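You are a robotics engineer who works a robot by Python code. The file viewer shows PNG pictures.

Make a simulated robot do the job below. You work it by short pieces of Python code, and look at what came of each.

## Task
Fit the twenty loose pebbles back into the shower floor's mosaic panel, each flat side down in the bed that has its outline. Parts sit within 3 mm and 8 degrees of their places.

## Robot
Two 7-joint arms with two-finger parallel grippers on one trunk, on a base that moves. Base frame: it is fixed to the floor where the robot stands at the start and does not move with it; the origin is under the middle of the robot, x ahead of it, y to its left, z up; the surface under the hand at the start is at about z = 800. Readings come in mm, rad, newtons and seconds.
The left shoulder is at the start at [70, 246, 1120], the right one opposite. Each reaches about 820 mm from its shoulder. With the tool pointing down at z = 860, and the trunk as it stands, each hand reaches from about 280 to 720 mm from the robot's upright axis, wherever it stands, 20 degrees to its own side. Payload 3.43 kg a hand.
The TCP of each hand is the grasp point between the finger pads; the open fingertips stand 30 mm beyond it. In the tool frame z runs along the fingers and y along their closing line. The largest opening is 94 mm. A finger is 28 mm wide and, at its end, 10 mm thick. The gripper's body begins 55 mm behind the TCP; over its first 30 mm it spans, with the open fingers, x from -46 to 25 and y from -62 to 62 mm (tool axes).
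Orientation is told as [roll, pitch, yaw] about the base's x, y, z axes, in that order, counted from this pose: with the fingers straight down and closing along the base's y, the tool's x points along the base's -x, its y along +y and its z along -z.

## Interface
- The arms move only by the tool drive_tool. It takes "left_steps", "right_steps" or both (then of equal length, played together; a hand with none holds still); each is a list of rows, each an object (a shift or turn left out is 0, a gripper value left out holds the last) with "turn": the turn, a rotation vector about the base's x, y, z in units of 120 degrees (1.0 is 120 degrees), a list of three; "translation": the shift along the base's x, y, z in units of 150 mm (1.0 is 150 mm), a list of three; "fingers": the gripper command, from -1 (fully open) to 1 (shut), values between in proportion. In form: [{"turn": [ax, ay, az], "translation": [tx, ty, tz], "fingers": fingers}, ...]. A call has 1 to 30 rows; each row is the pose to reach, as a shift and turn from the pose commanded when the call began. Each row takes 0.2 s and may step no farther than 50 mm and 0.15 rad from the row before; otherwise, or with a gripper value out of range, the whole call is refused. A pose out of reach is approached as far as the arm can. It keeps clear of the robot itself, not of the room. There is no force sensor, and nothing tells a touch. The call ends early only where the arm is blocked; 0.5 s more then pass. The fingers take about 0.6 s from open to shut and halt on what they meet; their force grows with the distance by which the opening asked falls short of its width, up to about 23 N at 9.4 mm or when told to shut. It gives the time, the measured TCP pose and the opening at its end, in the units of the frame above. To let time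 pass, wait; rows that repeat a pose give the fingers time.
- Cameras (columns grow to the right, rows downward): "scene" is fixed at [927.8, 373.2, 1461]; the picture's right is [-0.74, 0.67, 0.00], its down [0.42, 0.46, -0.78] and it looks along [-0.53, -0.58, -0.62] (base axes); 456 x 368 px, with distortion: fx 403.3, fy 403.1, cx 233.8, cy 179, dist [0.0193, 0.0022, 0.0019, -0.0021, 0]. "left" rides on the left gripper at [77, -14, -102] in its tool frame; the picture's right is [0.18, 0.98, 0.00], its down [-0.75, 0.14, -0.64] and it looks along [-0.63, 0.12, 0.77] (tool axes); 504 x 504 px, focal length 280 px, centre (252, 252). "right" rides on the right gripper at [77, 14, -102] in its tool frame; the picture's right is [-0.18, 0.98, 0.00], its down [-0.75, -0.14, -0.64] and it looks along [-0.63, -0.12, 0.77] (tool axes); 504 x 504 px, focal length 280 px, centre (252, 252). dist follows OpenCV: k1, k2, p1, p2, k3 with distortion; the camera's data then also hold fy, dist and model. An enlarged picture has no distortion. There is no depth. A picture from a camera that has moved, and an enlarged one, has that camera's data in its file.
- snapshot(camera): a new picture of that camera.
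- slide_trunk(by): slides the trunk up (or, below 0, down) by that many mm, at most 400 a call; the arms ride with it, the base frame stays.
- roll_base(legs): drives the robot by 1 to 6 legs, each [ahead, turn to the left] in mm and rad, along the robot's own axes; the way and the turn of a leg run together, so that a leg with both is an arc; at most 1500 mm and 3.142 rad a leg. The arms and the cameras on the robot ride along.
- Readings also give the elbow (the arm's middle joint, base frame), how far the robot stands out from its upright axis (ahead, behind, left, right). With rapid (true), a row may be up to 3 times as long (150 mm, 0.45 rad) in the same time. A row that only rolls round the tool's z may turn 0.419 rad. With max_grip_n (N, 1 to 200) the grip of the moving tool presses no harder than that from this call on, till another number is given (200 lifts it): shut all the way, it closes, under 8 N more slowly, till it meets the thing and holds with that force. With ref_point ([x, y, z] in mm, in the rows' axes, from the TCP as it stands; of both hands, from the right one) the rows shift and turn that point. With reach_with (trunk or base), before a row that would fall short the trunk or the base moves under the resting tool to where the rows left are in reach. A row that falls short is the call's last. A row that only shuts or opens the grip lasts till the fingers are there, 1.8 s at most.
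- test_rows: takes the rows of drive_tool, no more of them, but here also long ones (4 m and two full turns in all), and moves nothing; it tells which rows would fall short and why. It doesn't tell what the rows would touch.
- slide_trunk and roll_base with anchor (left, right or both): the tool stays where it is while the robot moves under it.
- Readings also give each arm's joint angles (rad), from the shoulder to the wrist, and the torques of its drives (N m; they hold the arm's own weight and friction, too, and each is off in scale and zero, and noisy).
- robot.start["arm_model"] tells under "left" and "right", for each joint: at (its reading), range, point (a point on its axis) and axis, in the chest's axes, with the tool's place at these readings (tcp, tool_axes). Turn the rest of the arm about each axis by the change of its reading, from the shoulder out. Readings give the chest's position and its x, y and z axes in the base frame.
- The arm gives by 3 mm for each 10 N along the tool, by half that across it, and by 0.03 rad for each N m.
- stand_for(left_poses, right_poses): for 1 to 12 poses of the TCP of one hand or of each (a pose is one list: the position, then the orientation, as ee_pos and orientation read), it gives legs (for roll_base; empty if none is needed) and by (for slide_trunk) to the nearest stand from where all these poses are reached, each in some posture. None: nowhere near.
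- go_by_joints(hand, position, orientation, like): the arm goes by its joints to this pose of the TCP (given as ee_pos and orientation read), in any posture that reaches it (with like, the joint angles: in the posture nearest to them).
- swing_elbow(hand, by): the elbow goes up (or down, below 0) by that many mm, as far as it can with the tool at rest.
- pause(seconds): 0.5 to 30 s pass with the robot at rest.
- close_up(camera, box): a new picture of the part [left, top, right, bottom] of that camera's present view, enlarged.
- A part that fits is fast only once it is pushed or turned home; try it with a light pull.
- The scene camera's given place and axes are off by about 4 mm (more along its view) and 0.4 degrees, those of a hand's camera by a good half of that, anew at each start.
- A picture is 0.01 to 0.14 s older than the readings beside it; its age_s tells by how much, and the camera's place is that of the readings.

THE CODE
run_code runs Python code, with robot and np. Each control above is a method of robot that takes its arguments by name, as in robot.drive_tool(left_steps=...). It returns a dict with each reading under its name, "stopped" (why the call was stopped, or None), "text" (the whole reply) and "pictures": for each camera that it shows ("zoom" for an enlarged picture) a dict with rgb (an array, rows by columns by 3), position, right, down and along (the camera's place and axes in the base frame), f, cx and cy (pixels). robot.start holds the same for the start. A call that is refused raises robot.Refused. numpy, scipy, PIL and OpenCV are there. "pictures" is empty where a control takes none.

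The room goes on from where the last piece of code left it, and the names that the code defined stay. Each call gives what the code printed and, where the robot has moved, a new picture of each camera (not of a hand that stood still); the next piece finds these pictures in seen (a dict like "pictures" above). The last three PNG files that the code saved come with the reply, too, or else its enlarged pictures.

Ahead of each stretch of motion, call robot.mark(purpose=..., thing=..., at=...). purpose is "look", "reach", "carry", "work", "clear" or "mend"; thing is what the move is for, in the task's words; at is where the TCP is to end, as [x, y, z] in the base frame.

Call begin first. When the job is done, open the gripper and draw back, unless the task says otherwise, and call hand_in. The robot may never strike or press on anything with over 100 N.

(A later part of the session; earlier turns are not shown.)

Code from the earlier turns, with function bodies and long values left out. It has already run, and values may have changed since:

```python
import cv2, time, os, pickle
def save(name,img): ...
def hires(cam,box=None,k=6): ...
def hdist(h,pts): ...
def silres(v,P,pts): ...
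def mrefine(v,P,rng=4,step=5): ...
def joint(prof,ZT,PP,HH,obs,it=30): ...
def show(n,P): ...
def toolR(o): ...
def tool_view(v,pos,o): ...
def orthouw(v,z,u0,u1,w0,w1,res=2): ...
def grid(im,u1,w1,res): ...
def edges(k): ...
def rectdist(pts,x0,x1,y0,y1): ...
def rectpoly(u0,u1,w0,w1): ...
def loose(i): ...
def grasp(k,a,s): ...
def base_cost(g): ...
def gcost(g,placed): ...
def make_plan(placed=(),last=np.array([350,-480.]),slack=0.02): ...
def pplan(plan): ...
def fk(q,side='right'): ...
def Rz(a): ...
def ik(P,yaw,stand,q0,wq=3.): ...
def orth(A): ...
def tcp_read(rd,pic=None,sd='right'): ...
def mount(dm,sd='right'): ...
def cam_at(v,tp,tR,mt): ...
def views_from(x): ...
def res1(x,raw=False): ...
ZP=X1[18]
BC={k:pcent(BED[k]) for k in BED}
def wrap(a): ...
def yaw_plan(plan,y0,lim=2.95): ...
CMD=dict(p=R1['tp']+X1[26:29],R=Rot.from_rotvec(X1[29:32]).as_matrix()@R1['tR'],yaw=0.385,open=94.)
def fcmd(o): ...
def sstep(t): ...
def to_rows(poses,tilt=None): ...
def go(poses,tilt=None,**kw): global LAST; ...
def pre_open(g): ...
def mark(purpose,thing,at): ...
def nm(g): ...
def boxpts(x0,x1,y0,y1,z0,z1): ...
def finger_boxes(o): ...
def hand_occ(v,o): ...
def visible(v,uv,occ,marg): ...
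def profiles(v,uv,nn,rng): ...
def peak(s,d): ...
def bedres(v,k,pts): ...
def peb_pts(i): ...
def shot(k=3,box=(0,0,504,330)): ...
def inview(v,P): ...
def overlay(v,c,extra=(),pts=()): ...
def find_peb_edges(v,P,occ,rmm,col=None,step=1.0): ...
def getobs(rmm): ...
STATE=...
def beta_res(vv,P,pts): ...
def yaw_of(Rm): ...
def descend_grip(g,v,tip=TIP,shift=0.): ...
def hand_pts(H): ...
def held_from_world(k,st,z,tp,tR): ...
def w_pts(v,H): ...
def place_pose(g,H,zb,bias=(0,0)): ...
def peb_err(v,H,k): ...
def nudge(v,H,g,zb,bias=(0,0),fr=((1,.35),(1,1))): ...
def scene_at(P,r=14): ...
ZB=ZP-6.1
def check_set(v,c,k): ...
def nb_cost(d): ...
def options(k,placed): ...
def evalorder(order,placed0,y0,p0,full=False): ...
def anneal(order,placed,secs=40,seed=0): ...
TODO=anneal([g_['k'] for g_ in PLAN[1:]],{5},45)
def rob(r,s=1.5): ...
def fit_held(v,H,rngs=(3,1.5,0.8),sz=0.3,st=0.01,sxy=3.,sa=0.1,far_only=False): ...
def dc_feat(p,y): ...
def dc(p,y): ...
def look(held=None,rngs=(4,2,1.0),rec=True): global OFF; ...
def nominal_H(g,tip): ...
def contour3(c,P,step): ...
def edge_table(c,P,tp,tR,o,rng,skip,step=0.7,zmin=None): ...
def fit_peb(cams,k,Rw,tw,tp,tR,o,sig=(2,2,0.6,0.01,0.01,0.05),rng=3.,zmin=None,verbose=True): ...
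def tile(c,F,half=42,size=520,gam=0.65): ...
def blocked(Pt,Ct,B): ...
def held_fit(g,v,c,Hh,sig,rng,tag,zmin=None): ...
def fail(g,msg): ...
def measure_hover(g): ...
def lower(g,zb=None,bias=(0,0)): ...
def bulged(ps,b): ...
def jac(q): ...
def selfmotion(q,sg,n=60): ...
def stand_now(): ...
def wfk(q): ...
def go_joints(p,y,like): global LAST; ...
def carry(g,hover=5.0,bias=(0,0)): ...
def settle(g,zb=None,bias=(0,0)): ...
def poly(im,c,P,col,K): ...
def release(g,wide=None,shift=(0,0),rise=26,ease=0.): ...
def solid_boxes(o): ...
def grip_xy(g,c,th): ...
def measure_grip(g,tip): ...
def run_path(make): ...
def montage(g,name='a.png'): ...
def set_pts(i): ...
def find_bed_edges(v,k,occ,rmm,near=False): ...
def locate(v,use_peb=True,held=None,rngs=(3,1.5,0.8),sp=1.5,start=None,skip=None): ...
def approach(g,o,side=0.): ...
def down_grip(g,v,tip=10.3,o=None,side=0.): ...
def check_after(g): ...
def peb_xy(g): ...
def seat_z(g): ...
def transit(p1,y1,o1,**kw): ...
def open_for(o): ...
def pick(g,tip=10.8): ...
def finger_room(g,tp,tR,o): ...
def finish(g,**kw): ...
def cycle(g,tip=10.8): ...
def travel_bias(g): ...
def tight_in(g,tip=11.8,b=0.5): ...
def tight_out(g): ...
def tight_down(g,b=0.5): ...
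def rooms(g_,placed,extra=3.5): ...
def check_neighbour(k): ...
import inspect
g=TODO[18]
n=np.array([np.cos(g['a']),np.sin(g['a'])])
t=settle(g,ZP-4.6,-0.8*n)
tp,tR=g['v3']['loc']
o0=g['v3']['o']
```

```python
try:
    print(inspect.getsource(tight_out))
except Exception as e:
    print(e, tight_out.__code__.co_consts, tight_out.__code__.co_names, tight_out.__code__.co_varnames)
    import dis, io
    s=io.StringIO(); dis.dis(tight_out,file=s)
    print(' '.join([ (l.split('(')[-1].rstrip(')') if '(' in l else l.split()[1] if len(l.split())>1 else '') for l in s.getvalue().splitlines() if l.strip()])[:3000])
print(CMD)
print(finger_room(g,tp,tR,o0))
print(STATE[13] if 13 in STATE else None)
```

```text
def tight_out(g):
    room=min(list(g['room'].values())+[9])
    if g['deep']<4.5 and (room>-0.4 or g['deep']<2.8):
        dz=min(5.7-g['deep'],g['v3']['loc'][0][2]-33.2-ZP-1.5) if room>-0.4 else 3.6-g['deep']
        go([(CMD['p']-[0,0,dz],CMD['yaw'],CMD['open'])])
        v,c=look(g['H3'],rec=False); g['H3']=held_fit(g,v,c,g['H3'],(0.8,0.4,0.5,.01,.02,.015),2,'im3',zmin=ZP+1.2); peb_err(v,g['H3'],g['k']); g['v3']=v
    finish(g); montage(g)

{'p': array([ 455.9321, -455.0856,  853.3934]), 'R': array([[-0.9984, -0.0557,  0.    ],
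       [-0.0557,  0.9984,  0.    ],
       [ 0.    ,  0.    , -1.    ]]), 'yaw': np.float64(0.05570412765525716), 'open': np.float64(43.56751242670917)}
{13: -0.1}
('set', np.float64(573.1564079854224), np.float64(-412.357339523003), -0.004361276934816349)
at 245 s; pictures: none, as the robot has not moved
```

```python
print(STATE)
check_neighbour(13)
```

```text
{0: ('set', np.float64(404.7989986098221), np.float64(-336.369207243487), 0.009492709550098724), 1: ('set', np.float64(565.1979976246685), np.float64(-472.84252741790056), -0.0051920971455099866), 2: ('set', np.float64(600.1125671062823), np.float64(-240.11058496675045), 0.0064075833263269105), 3: ('set', np.float64(424.1500831849969), np.float64(-274.6570695173322), -0.001360687596681672), 4: ('set', np.float64(586.8805645049117), np.float64(-291.18416139761797), 0.0035438501351926985), 5: ('set', np.float64(456.99288011229487), np.float64(-394.1340561413179), 0.003120064000614713), 6: ('set', np.float64(545.7259938028614), np.float64(-242.6644300360541), -0.007684465072135585), 7: ('set', np.float64(579.15174148655), np.float64(-354.053869650847), -0.001048864758536746), 8: ('set', np.float64(398.5418323716355), np.float64(-400.6091521062171), 0.00989855005231974), 9: ('set', np.float64(531.2469634025276), np.float64(-307.1478965560475), 0.0020066434181968055), 10: ('set', np.float64(386.78930525664606), np.float64(-451.24412620172757), -0.0028937757420907824), 11: ('set', np.float64(421.69146997672794), np.float64(-219.57246336224213), 0.015137459110327371), 12: ('set', np.float64(510.1939923849563), np.float64(-476.5749382838813), 0.010433269043737368), 13: ('set', np.float64(573.1564079854224), np.float64(-412.357339523003), -0.004361276934816349), 14: ('set', np.float64(487.43891778421937), np.float64(-222.7639082779215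), 0.0030719391198287867), 15: ('set', np.float64(485.20599199649024), np.float64(-272.88969187203764), 0.0016081918955508138), 16: ('set', np.float64(511.82680079849473), np.float64(-356.21868915198075), 0.00035893482427589053), 17: ('held',), 18: ('set', np.float64(461.1220170914691), np.float64(-328.67250846433336), 0.015514901214056059), 19: ('set', np.float64(518.0223910239924), np.float64(-419.15581922977805), 0.0)}
 loc [ 456.42 -456.14  854.83] -cmd [ 0.49 -1.05  1.44] peb (180, 0.1, 0.15) bed (257, 0.01, 0.04)
 fit: moved [-0.09 -0.03  0.03] [ 0.    -0.007 -0.002] [('right', 94, 0.96, 0.05), ('scene', 73, 0.63, 0.03)]
 neighbour 13 off [-0.21 -0.87 -0.03] tilt [-0.007 -0.   ]
at 245 s; pictures: 1390_zoom.png, 1391_zoom.png, 1392_zoom.png
```

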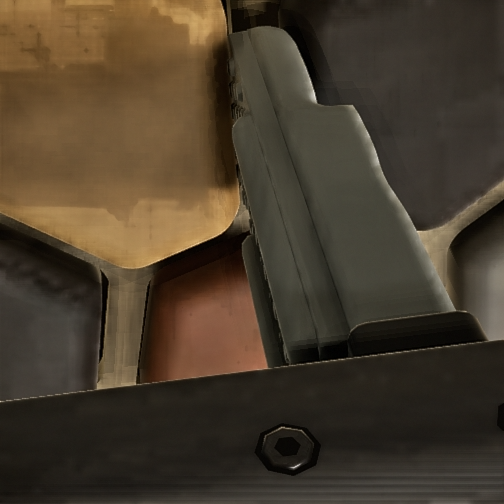

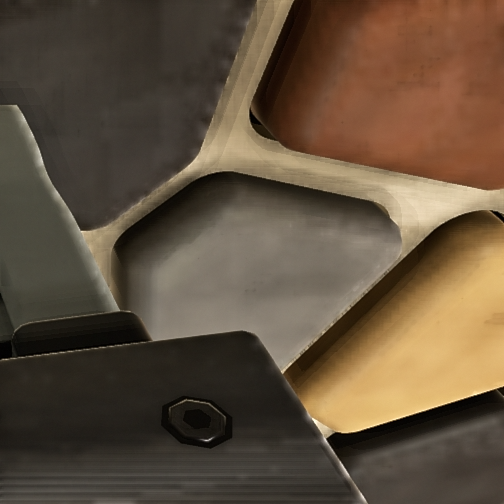

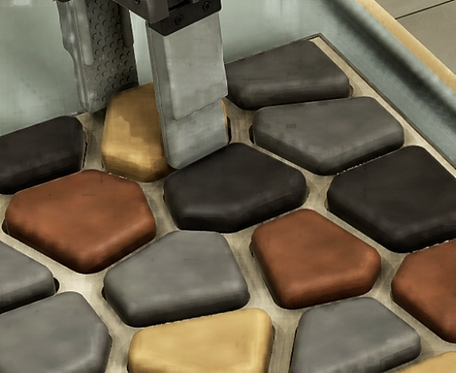

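```python
finish(g); check_neighbour(13); montage(g)
```

```text
 room shut {13: -0.1} open by 3.5 {13: -1.8} tips over grout 5.0
t 246.1 rows 4 stopped None read-cmd [ 0.9 -0.2  0.2] ori [0.003, 0.0, 0.059] w 58.8 q [ 1.11  1.99  1.38  2.18 -1.49 -1.12  0.87] elbow [ 220. -591. 1266.] chest z 1231.7
 loc [ 457.   -455.95  879.34] -cmd [ 1.07 -0.86 -0.05] peb (288, 0.09, 0.18) bed (395, 0.01, 0.05)
 fit: moved [-0.02 -0.66 -0.3 ] [-0.009 -0.01  -0.003] [('right', 193, 0.96, 0.03), ('scene', 75, 0.93, 0.11)]
 SET bed 14 off [ 0.14 -0.58  0.3 ] deg 0.2 tilt [-0.009 -0.01 ]
 loc [ 457.   -455.95  879.33] -cmd [ 1.07 -0.87 -0.06] peb (290, 0.09, 0.17) bed (395, 0.01, 0.05)
 fit: moved [-0.54  1.94  0.11] [-0.006  0.001  0.001] [('right', 89, 0.95, 0.05), ('scene', 114, 0.98, 0.05)]
 neighbour 13 off [ 0.21  1.15 -0.1 ] tilt [ 0.001 -0.006]
at 246 s; pictures: scene, right, a.png
```

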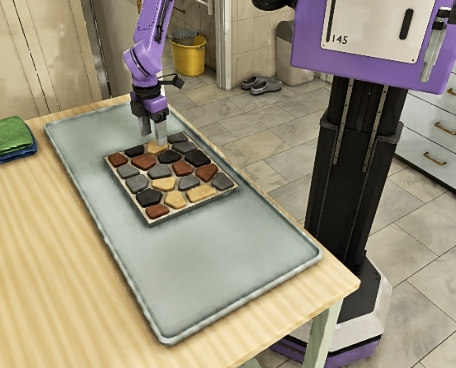

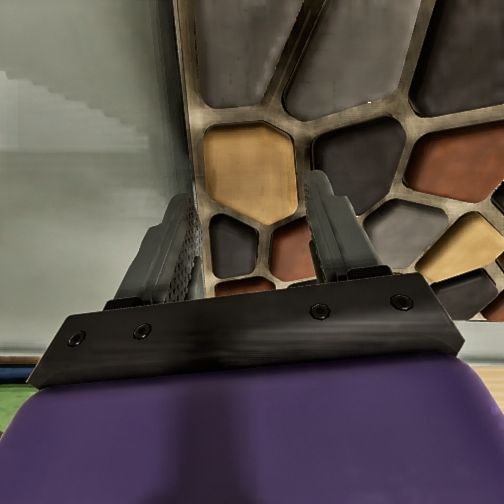

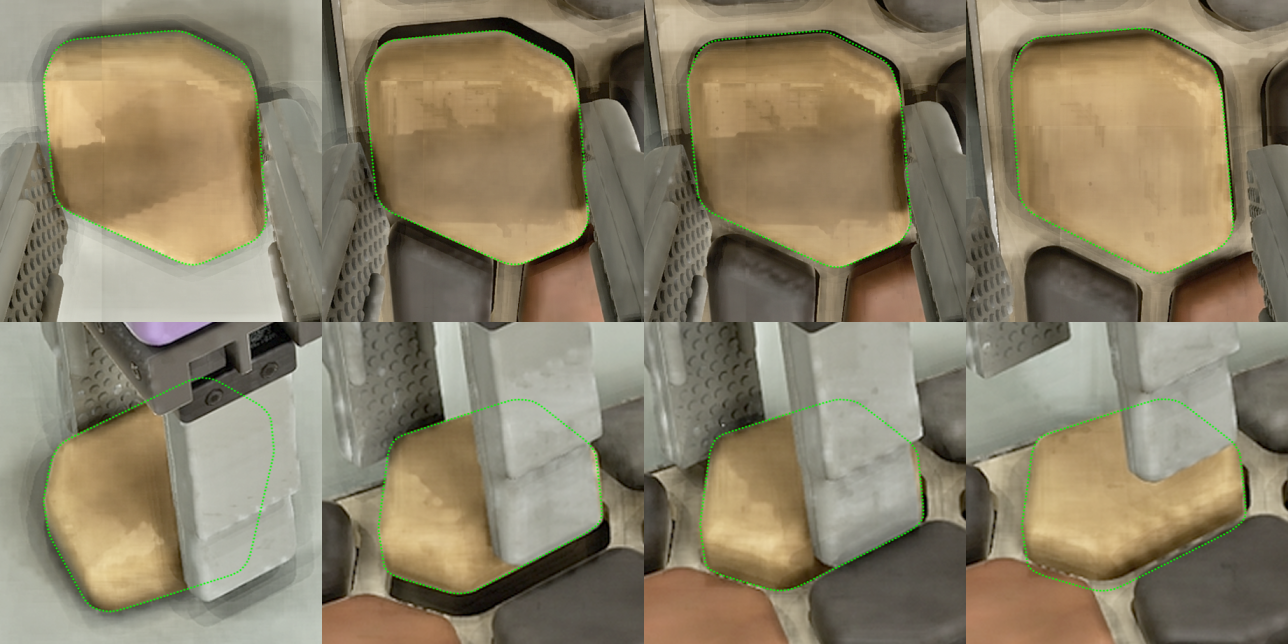

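```python
for tgt in ([470,-540,1000],[480,-600,1000],[460,-500,990]):
    ps=transit(np.array(tgt,float),CMD['yaw'],94.)
    rows=to_rows(ps)[0]
    print(tgt,len(rows),[ (np.round(p[0]).tolist(),round(float(p[2]))) for p in ps])
    print(robot.test_rows(right_steps=rows)['text'][:400])
```

```text
[470, -540, 1000] 6 [([457.0, -463.0, 890.0], 58), ([460.0, -478.0, 912.0], 94), ([463.0, -498.0, 940.0], 94), ([466.0, -517.0, 968.0], 94), ([469.0, -532.0, 989.0], 94), ([470.0, -540.0, 1000.0], 94)]
every row is in reach
[480, -600, 1000] 7 [([458.0, -466.0, 888.0], 58), ([461.0, -487.0, 906.0], 94), ([466.0, -514.0, 928.0], 94), ([470.0, -541.0, 951.0], 94), ([475.0, -568.0, 974.0], 94), ([478.0, -589.0, 991.0], 94), ([480.0, -600.0, 1000.0], 94)]
every row is in reach
[460, -500, 990] 5 [([456.0, -460.0, 892.0], 58), ([457.0, -471.0, 918.0], 94), ([459.0, -484.0, 951.0], 94), ([460.0, -495.0, 977.0], 94), ([460.0, -500.0, 990.0], 94)]
every row is in reach
at 246 s; pictures: scene
```

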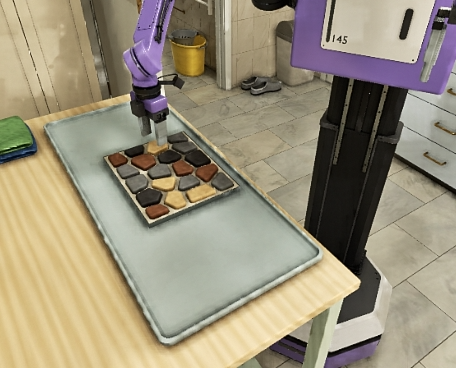

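```python
tgt=np.array([470.,-540.,1000.]); mark('clear','mosaic panel',tgt)
r=go(transit(tgt,CMD['yaw'],94.))
```

```text
t 247.8 rows 6 stopped None read-cmd [ 1.2 -0.4  0.2] ori [0.005, -0.002, 0.059] w 93.9 q [ 1.16  2.24  1.65  2.09 -1.04 -1.47  0.59] elbow [ 152. -583. 1296.] chest z 1231.7
at 248 s; pictures: scene, right
```

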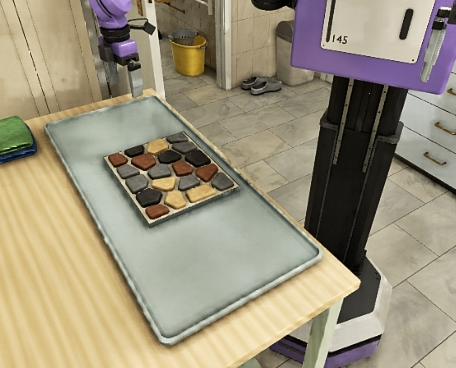

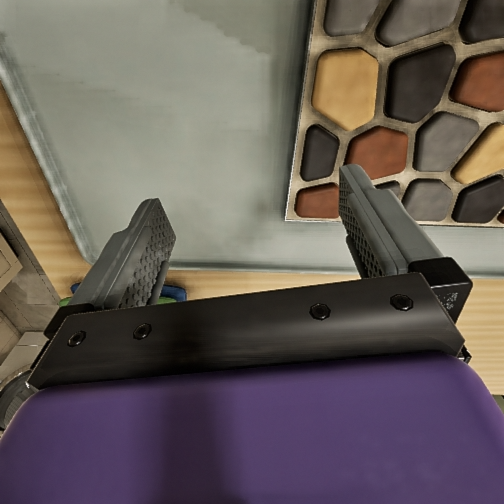

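```python
tp=np.array(r['right_ee_pos'],float); tR=CMD['R']
for k in range(20):
    F=fit_peb([scene_at([*BC[k],820])],k,np.eye(3),np.r_[BC[k],ZB],tp,tR,94,sig=(1,1,.6,.015,.015,.03),rng=2.5,zmin=ZP+1.2)
    d=F['t']-[*BC[k],ZB]
    print('bed',k,'off',np.round(d,2),'deg %.2f'%np.degrees(np.arctan2(F['R'][1,0],F['R'][0,0])),'tilt',np.round(F['R'][:2,2],3))
h=hires('scene',[95,120,250,232]); im=cv2.resize(h['rgb'],None,fx=1.5,fy=1.5,interpolation=cv2.INTER_CUBIC); save('final.png',im)
h2=hires('right',[280,0,504,230],k=4); save('final_hand.png',h2['rgb'])
```

```text
fit: moved [-0.01 -0.62 -0.2 ] [0.006 0.005 0.002] [('scene', 56, 0.58, 0.04)]
bed 0 off [ 0.01 -0.67  0.2 ] deg -0.11 tilt [0.004 0.006]
 fit: moved [-0.29 -0.57 -0.18] [-0.001  0.004 -0.   ] [('scene', 108, 0.96, 0.04)]
bed 1 off [ 0.29 -0.55  0.18] deg 0.01 tilt [ 0.004 -0.   ]
 fit: moved [ 0.26 -0.31 -0.1 ] [ 0.011  0.001 -0.001] [('scene', 86, 0.8, 0.05)]
bed 2 off [-0.25 -0.41  0.1 ] deg 0.06 tilt [-0.     0.011]
 fit: moved [-0.68 -0.32  0.03] [ 0.011 -0.006  0.001] [('scene', 91, 0.85, 0.03)]
bed 3 off [ 0.75 -0.37 -0.03] deg -0.05 tilt [-0.006  0.011]
 fit: moved [-0.48  0.47  0.39] [ 0.009 -0.002  0.001] [('scene', 93, 0.96, 0.05)]
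bed 4 off [ 0.47  0.42 -0.38] deg -0.04 tilt [-0.002  0.009]
 fit: moved [1.06 0.77 0.01] [0.005 0.005 0.008] [('scene', 91, 0.73, 0.08)]
bed 5 off [-1.14  0.66 -0.01] deg -0.49 tilt [0.005 0.006]
 fit: moved [ 0.05 -0.04 -0.06] [-0.002  0.006  0.004] [('scene', 46, 0.42, 0.07)]
bed 6 off [-0.1  -0.03  0.06] deg -0.23 tilt [ 0.007 -0.001]
 fit: moved [ 0.64 -0.01 -0.1 ] [ 0.006  0.007 -0.004] [('scene', 106, 0.83, 0.08)]
bed 7 off [-0.69 -0.1   0.1 ] deg 0.21 tilt [0.006 0.006]
 fit: moved [ 0.99  0.4  -0.02] [ 0.013 -0.     0.008] [('scene', 104, 0.79, 0.04)]
bed 8 off [-1.01  0.24  0.02] deg -0.48 tilt [-0.001  0.013]
 fit: moved [-0.01 -0.47 -0.2 ] [ 0.005 -0.001 -0.015] [('scene', 97, 0.98, 0.03)]
bed 9 off [ 0.05 -0.51  0.2 ] deg 0.86 tilt [-0.001  0.005]
 fit: moved [0.43 1.03 0.2 ] [0.001 0.005 0.001] [('scene', 124, 0.97, 0.06)]
bed 10 off [-0.52  1.   -0.2 ] deg -0.08 tilt [0.005 0.001]
 fit: moved [0.39 1.05 0.25] [0.006 0.001 0.003] [('scene', 76, 0.6, 0.09)]
bed 11 off [-0.45  0.98 -0.25] deg -0.19 tilt [0.001 0.006]
 fit: moved [0.49 0.94 0.22] [ 0.008 -0.001 -0.02 ] [('scene', 104, 0.98, 0.06)]
bed 12 off [-0.53  0.85 -0.22] deg 1.15 tilt [-0.002  0.008]
 fit: moved [-0.03  0.88  0.35] [0.001 0.003 0.   ] [('scene', 113, 0.97, 0.04)]
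bed 13 off [-0.04  0.88 -0.35] deg -0.01 tilt [0.003 0.001]
 fit: moved [-0.11 -0.42 -0.07] [ 0.015  0.002 -0.007] [('scene', 126, 0.95, 0.06)]
bed 14 off [ 0.13 -0.54  0.07] deg 0.42 tilt [0.001 0.015]
 fit: moved [-0.82  0.04  0.22] [ 0.005  0.005 -0.015] [('scene', 119, 0.95, 0.06)]
bed 15 off [ 0.78  0.04 -0.22] deg 0.85 tilt [0.005 0.005]
 fit: moved [-0.04  0.12  0.1 ] [ 0.009  0.002 -0.011] [('scene', 73, 0.65, 0.08)]
bed 16 off [ 0.03  0.05 -0.1 ] deg 0.60 tilt [0.001 0.009]
 fit: moved [ 0.45  0.57 -0.03] [ 0.011  0.013 -0.02 ] [('scene', 96, 0.71, 0.06)]
bed 17 off [-0.58  0.45  0.03] deg 1.16 tilt [0.012 0.011]
 fit: moved [ 1.07  0.57 -0.13] [ 0.01  -0.002 -0.011] [('scene', 118, 0.94, 0.05)]
bed 18 off [-1.08  0.43  0.13] deg 0.65 tilt [-0.003  0.01 ]
 fit: moved [-0.42 -0.09  0.07] [ 0.009  0.005 -0.006] [('scene', 115, 0.97, 0.05)]
bed 19 off [ 0.39 -0.14 -0.07] deg 0.34 tilt [0.004 0.01 ]
at 248 s; pictures: final.png, final_hand.png
```

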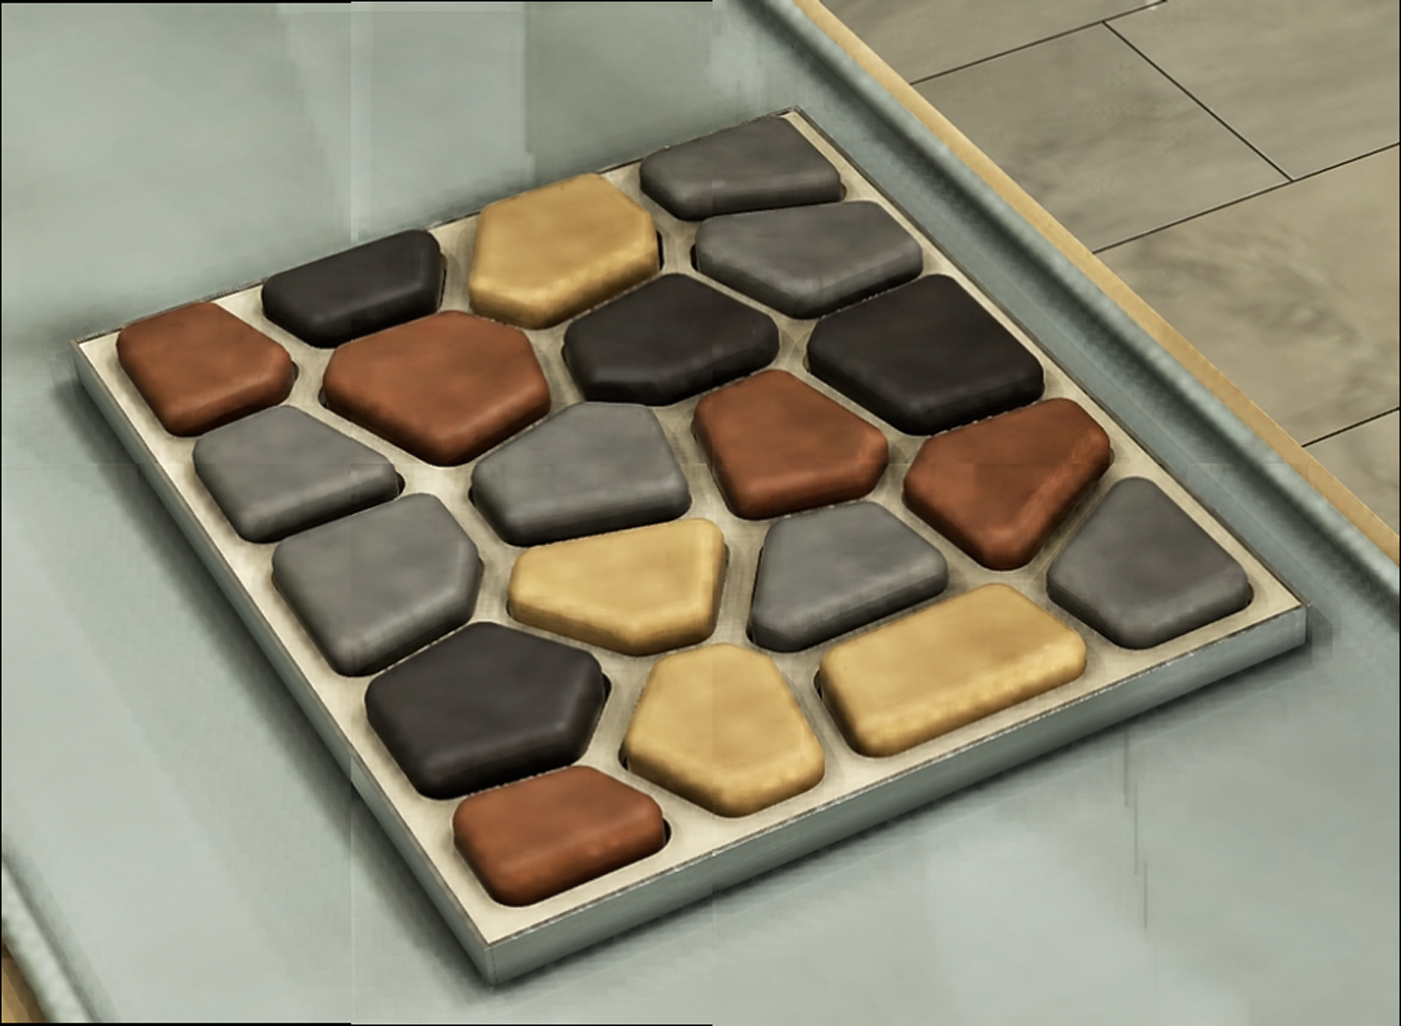

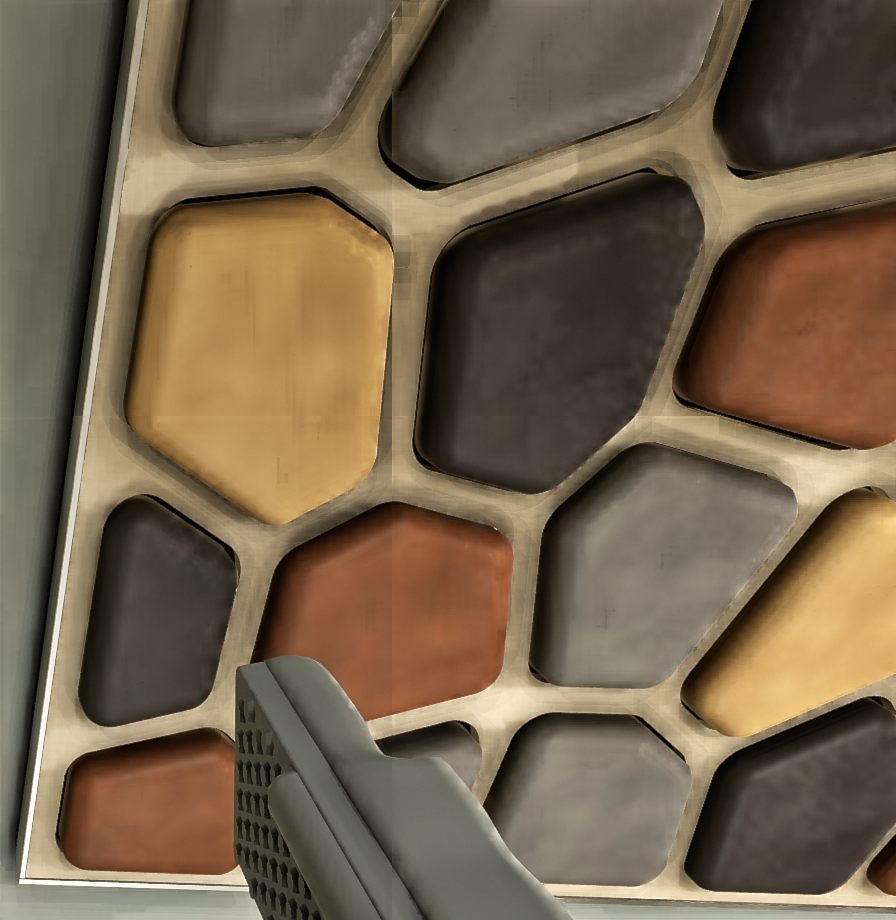

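Request:
hand_in()

```text
Handed in.
```

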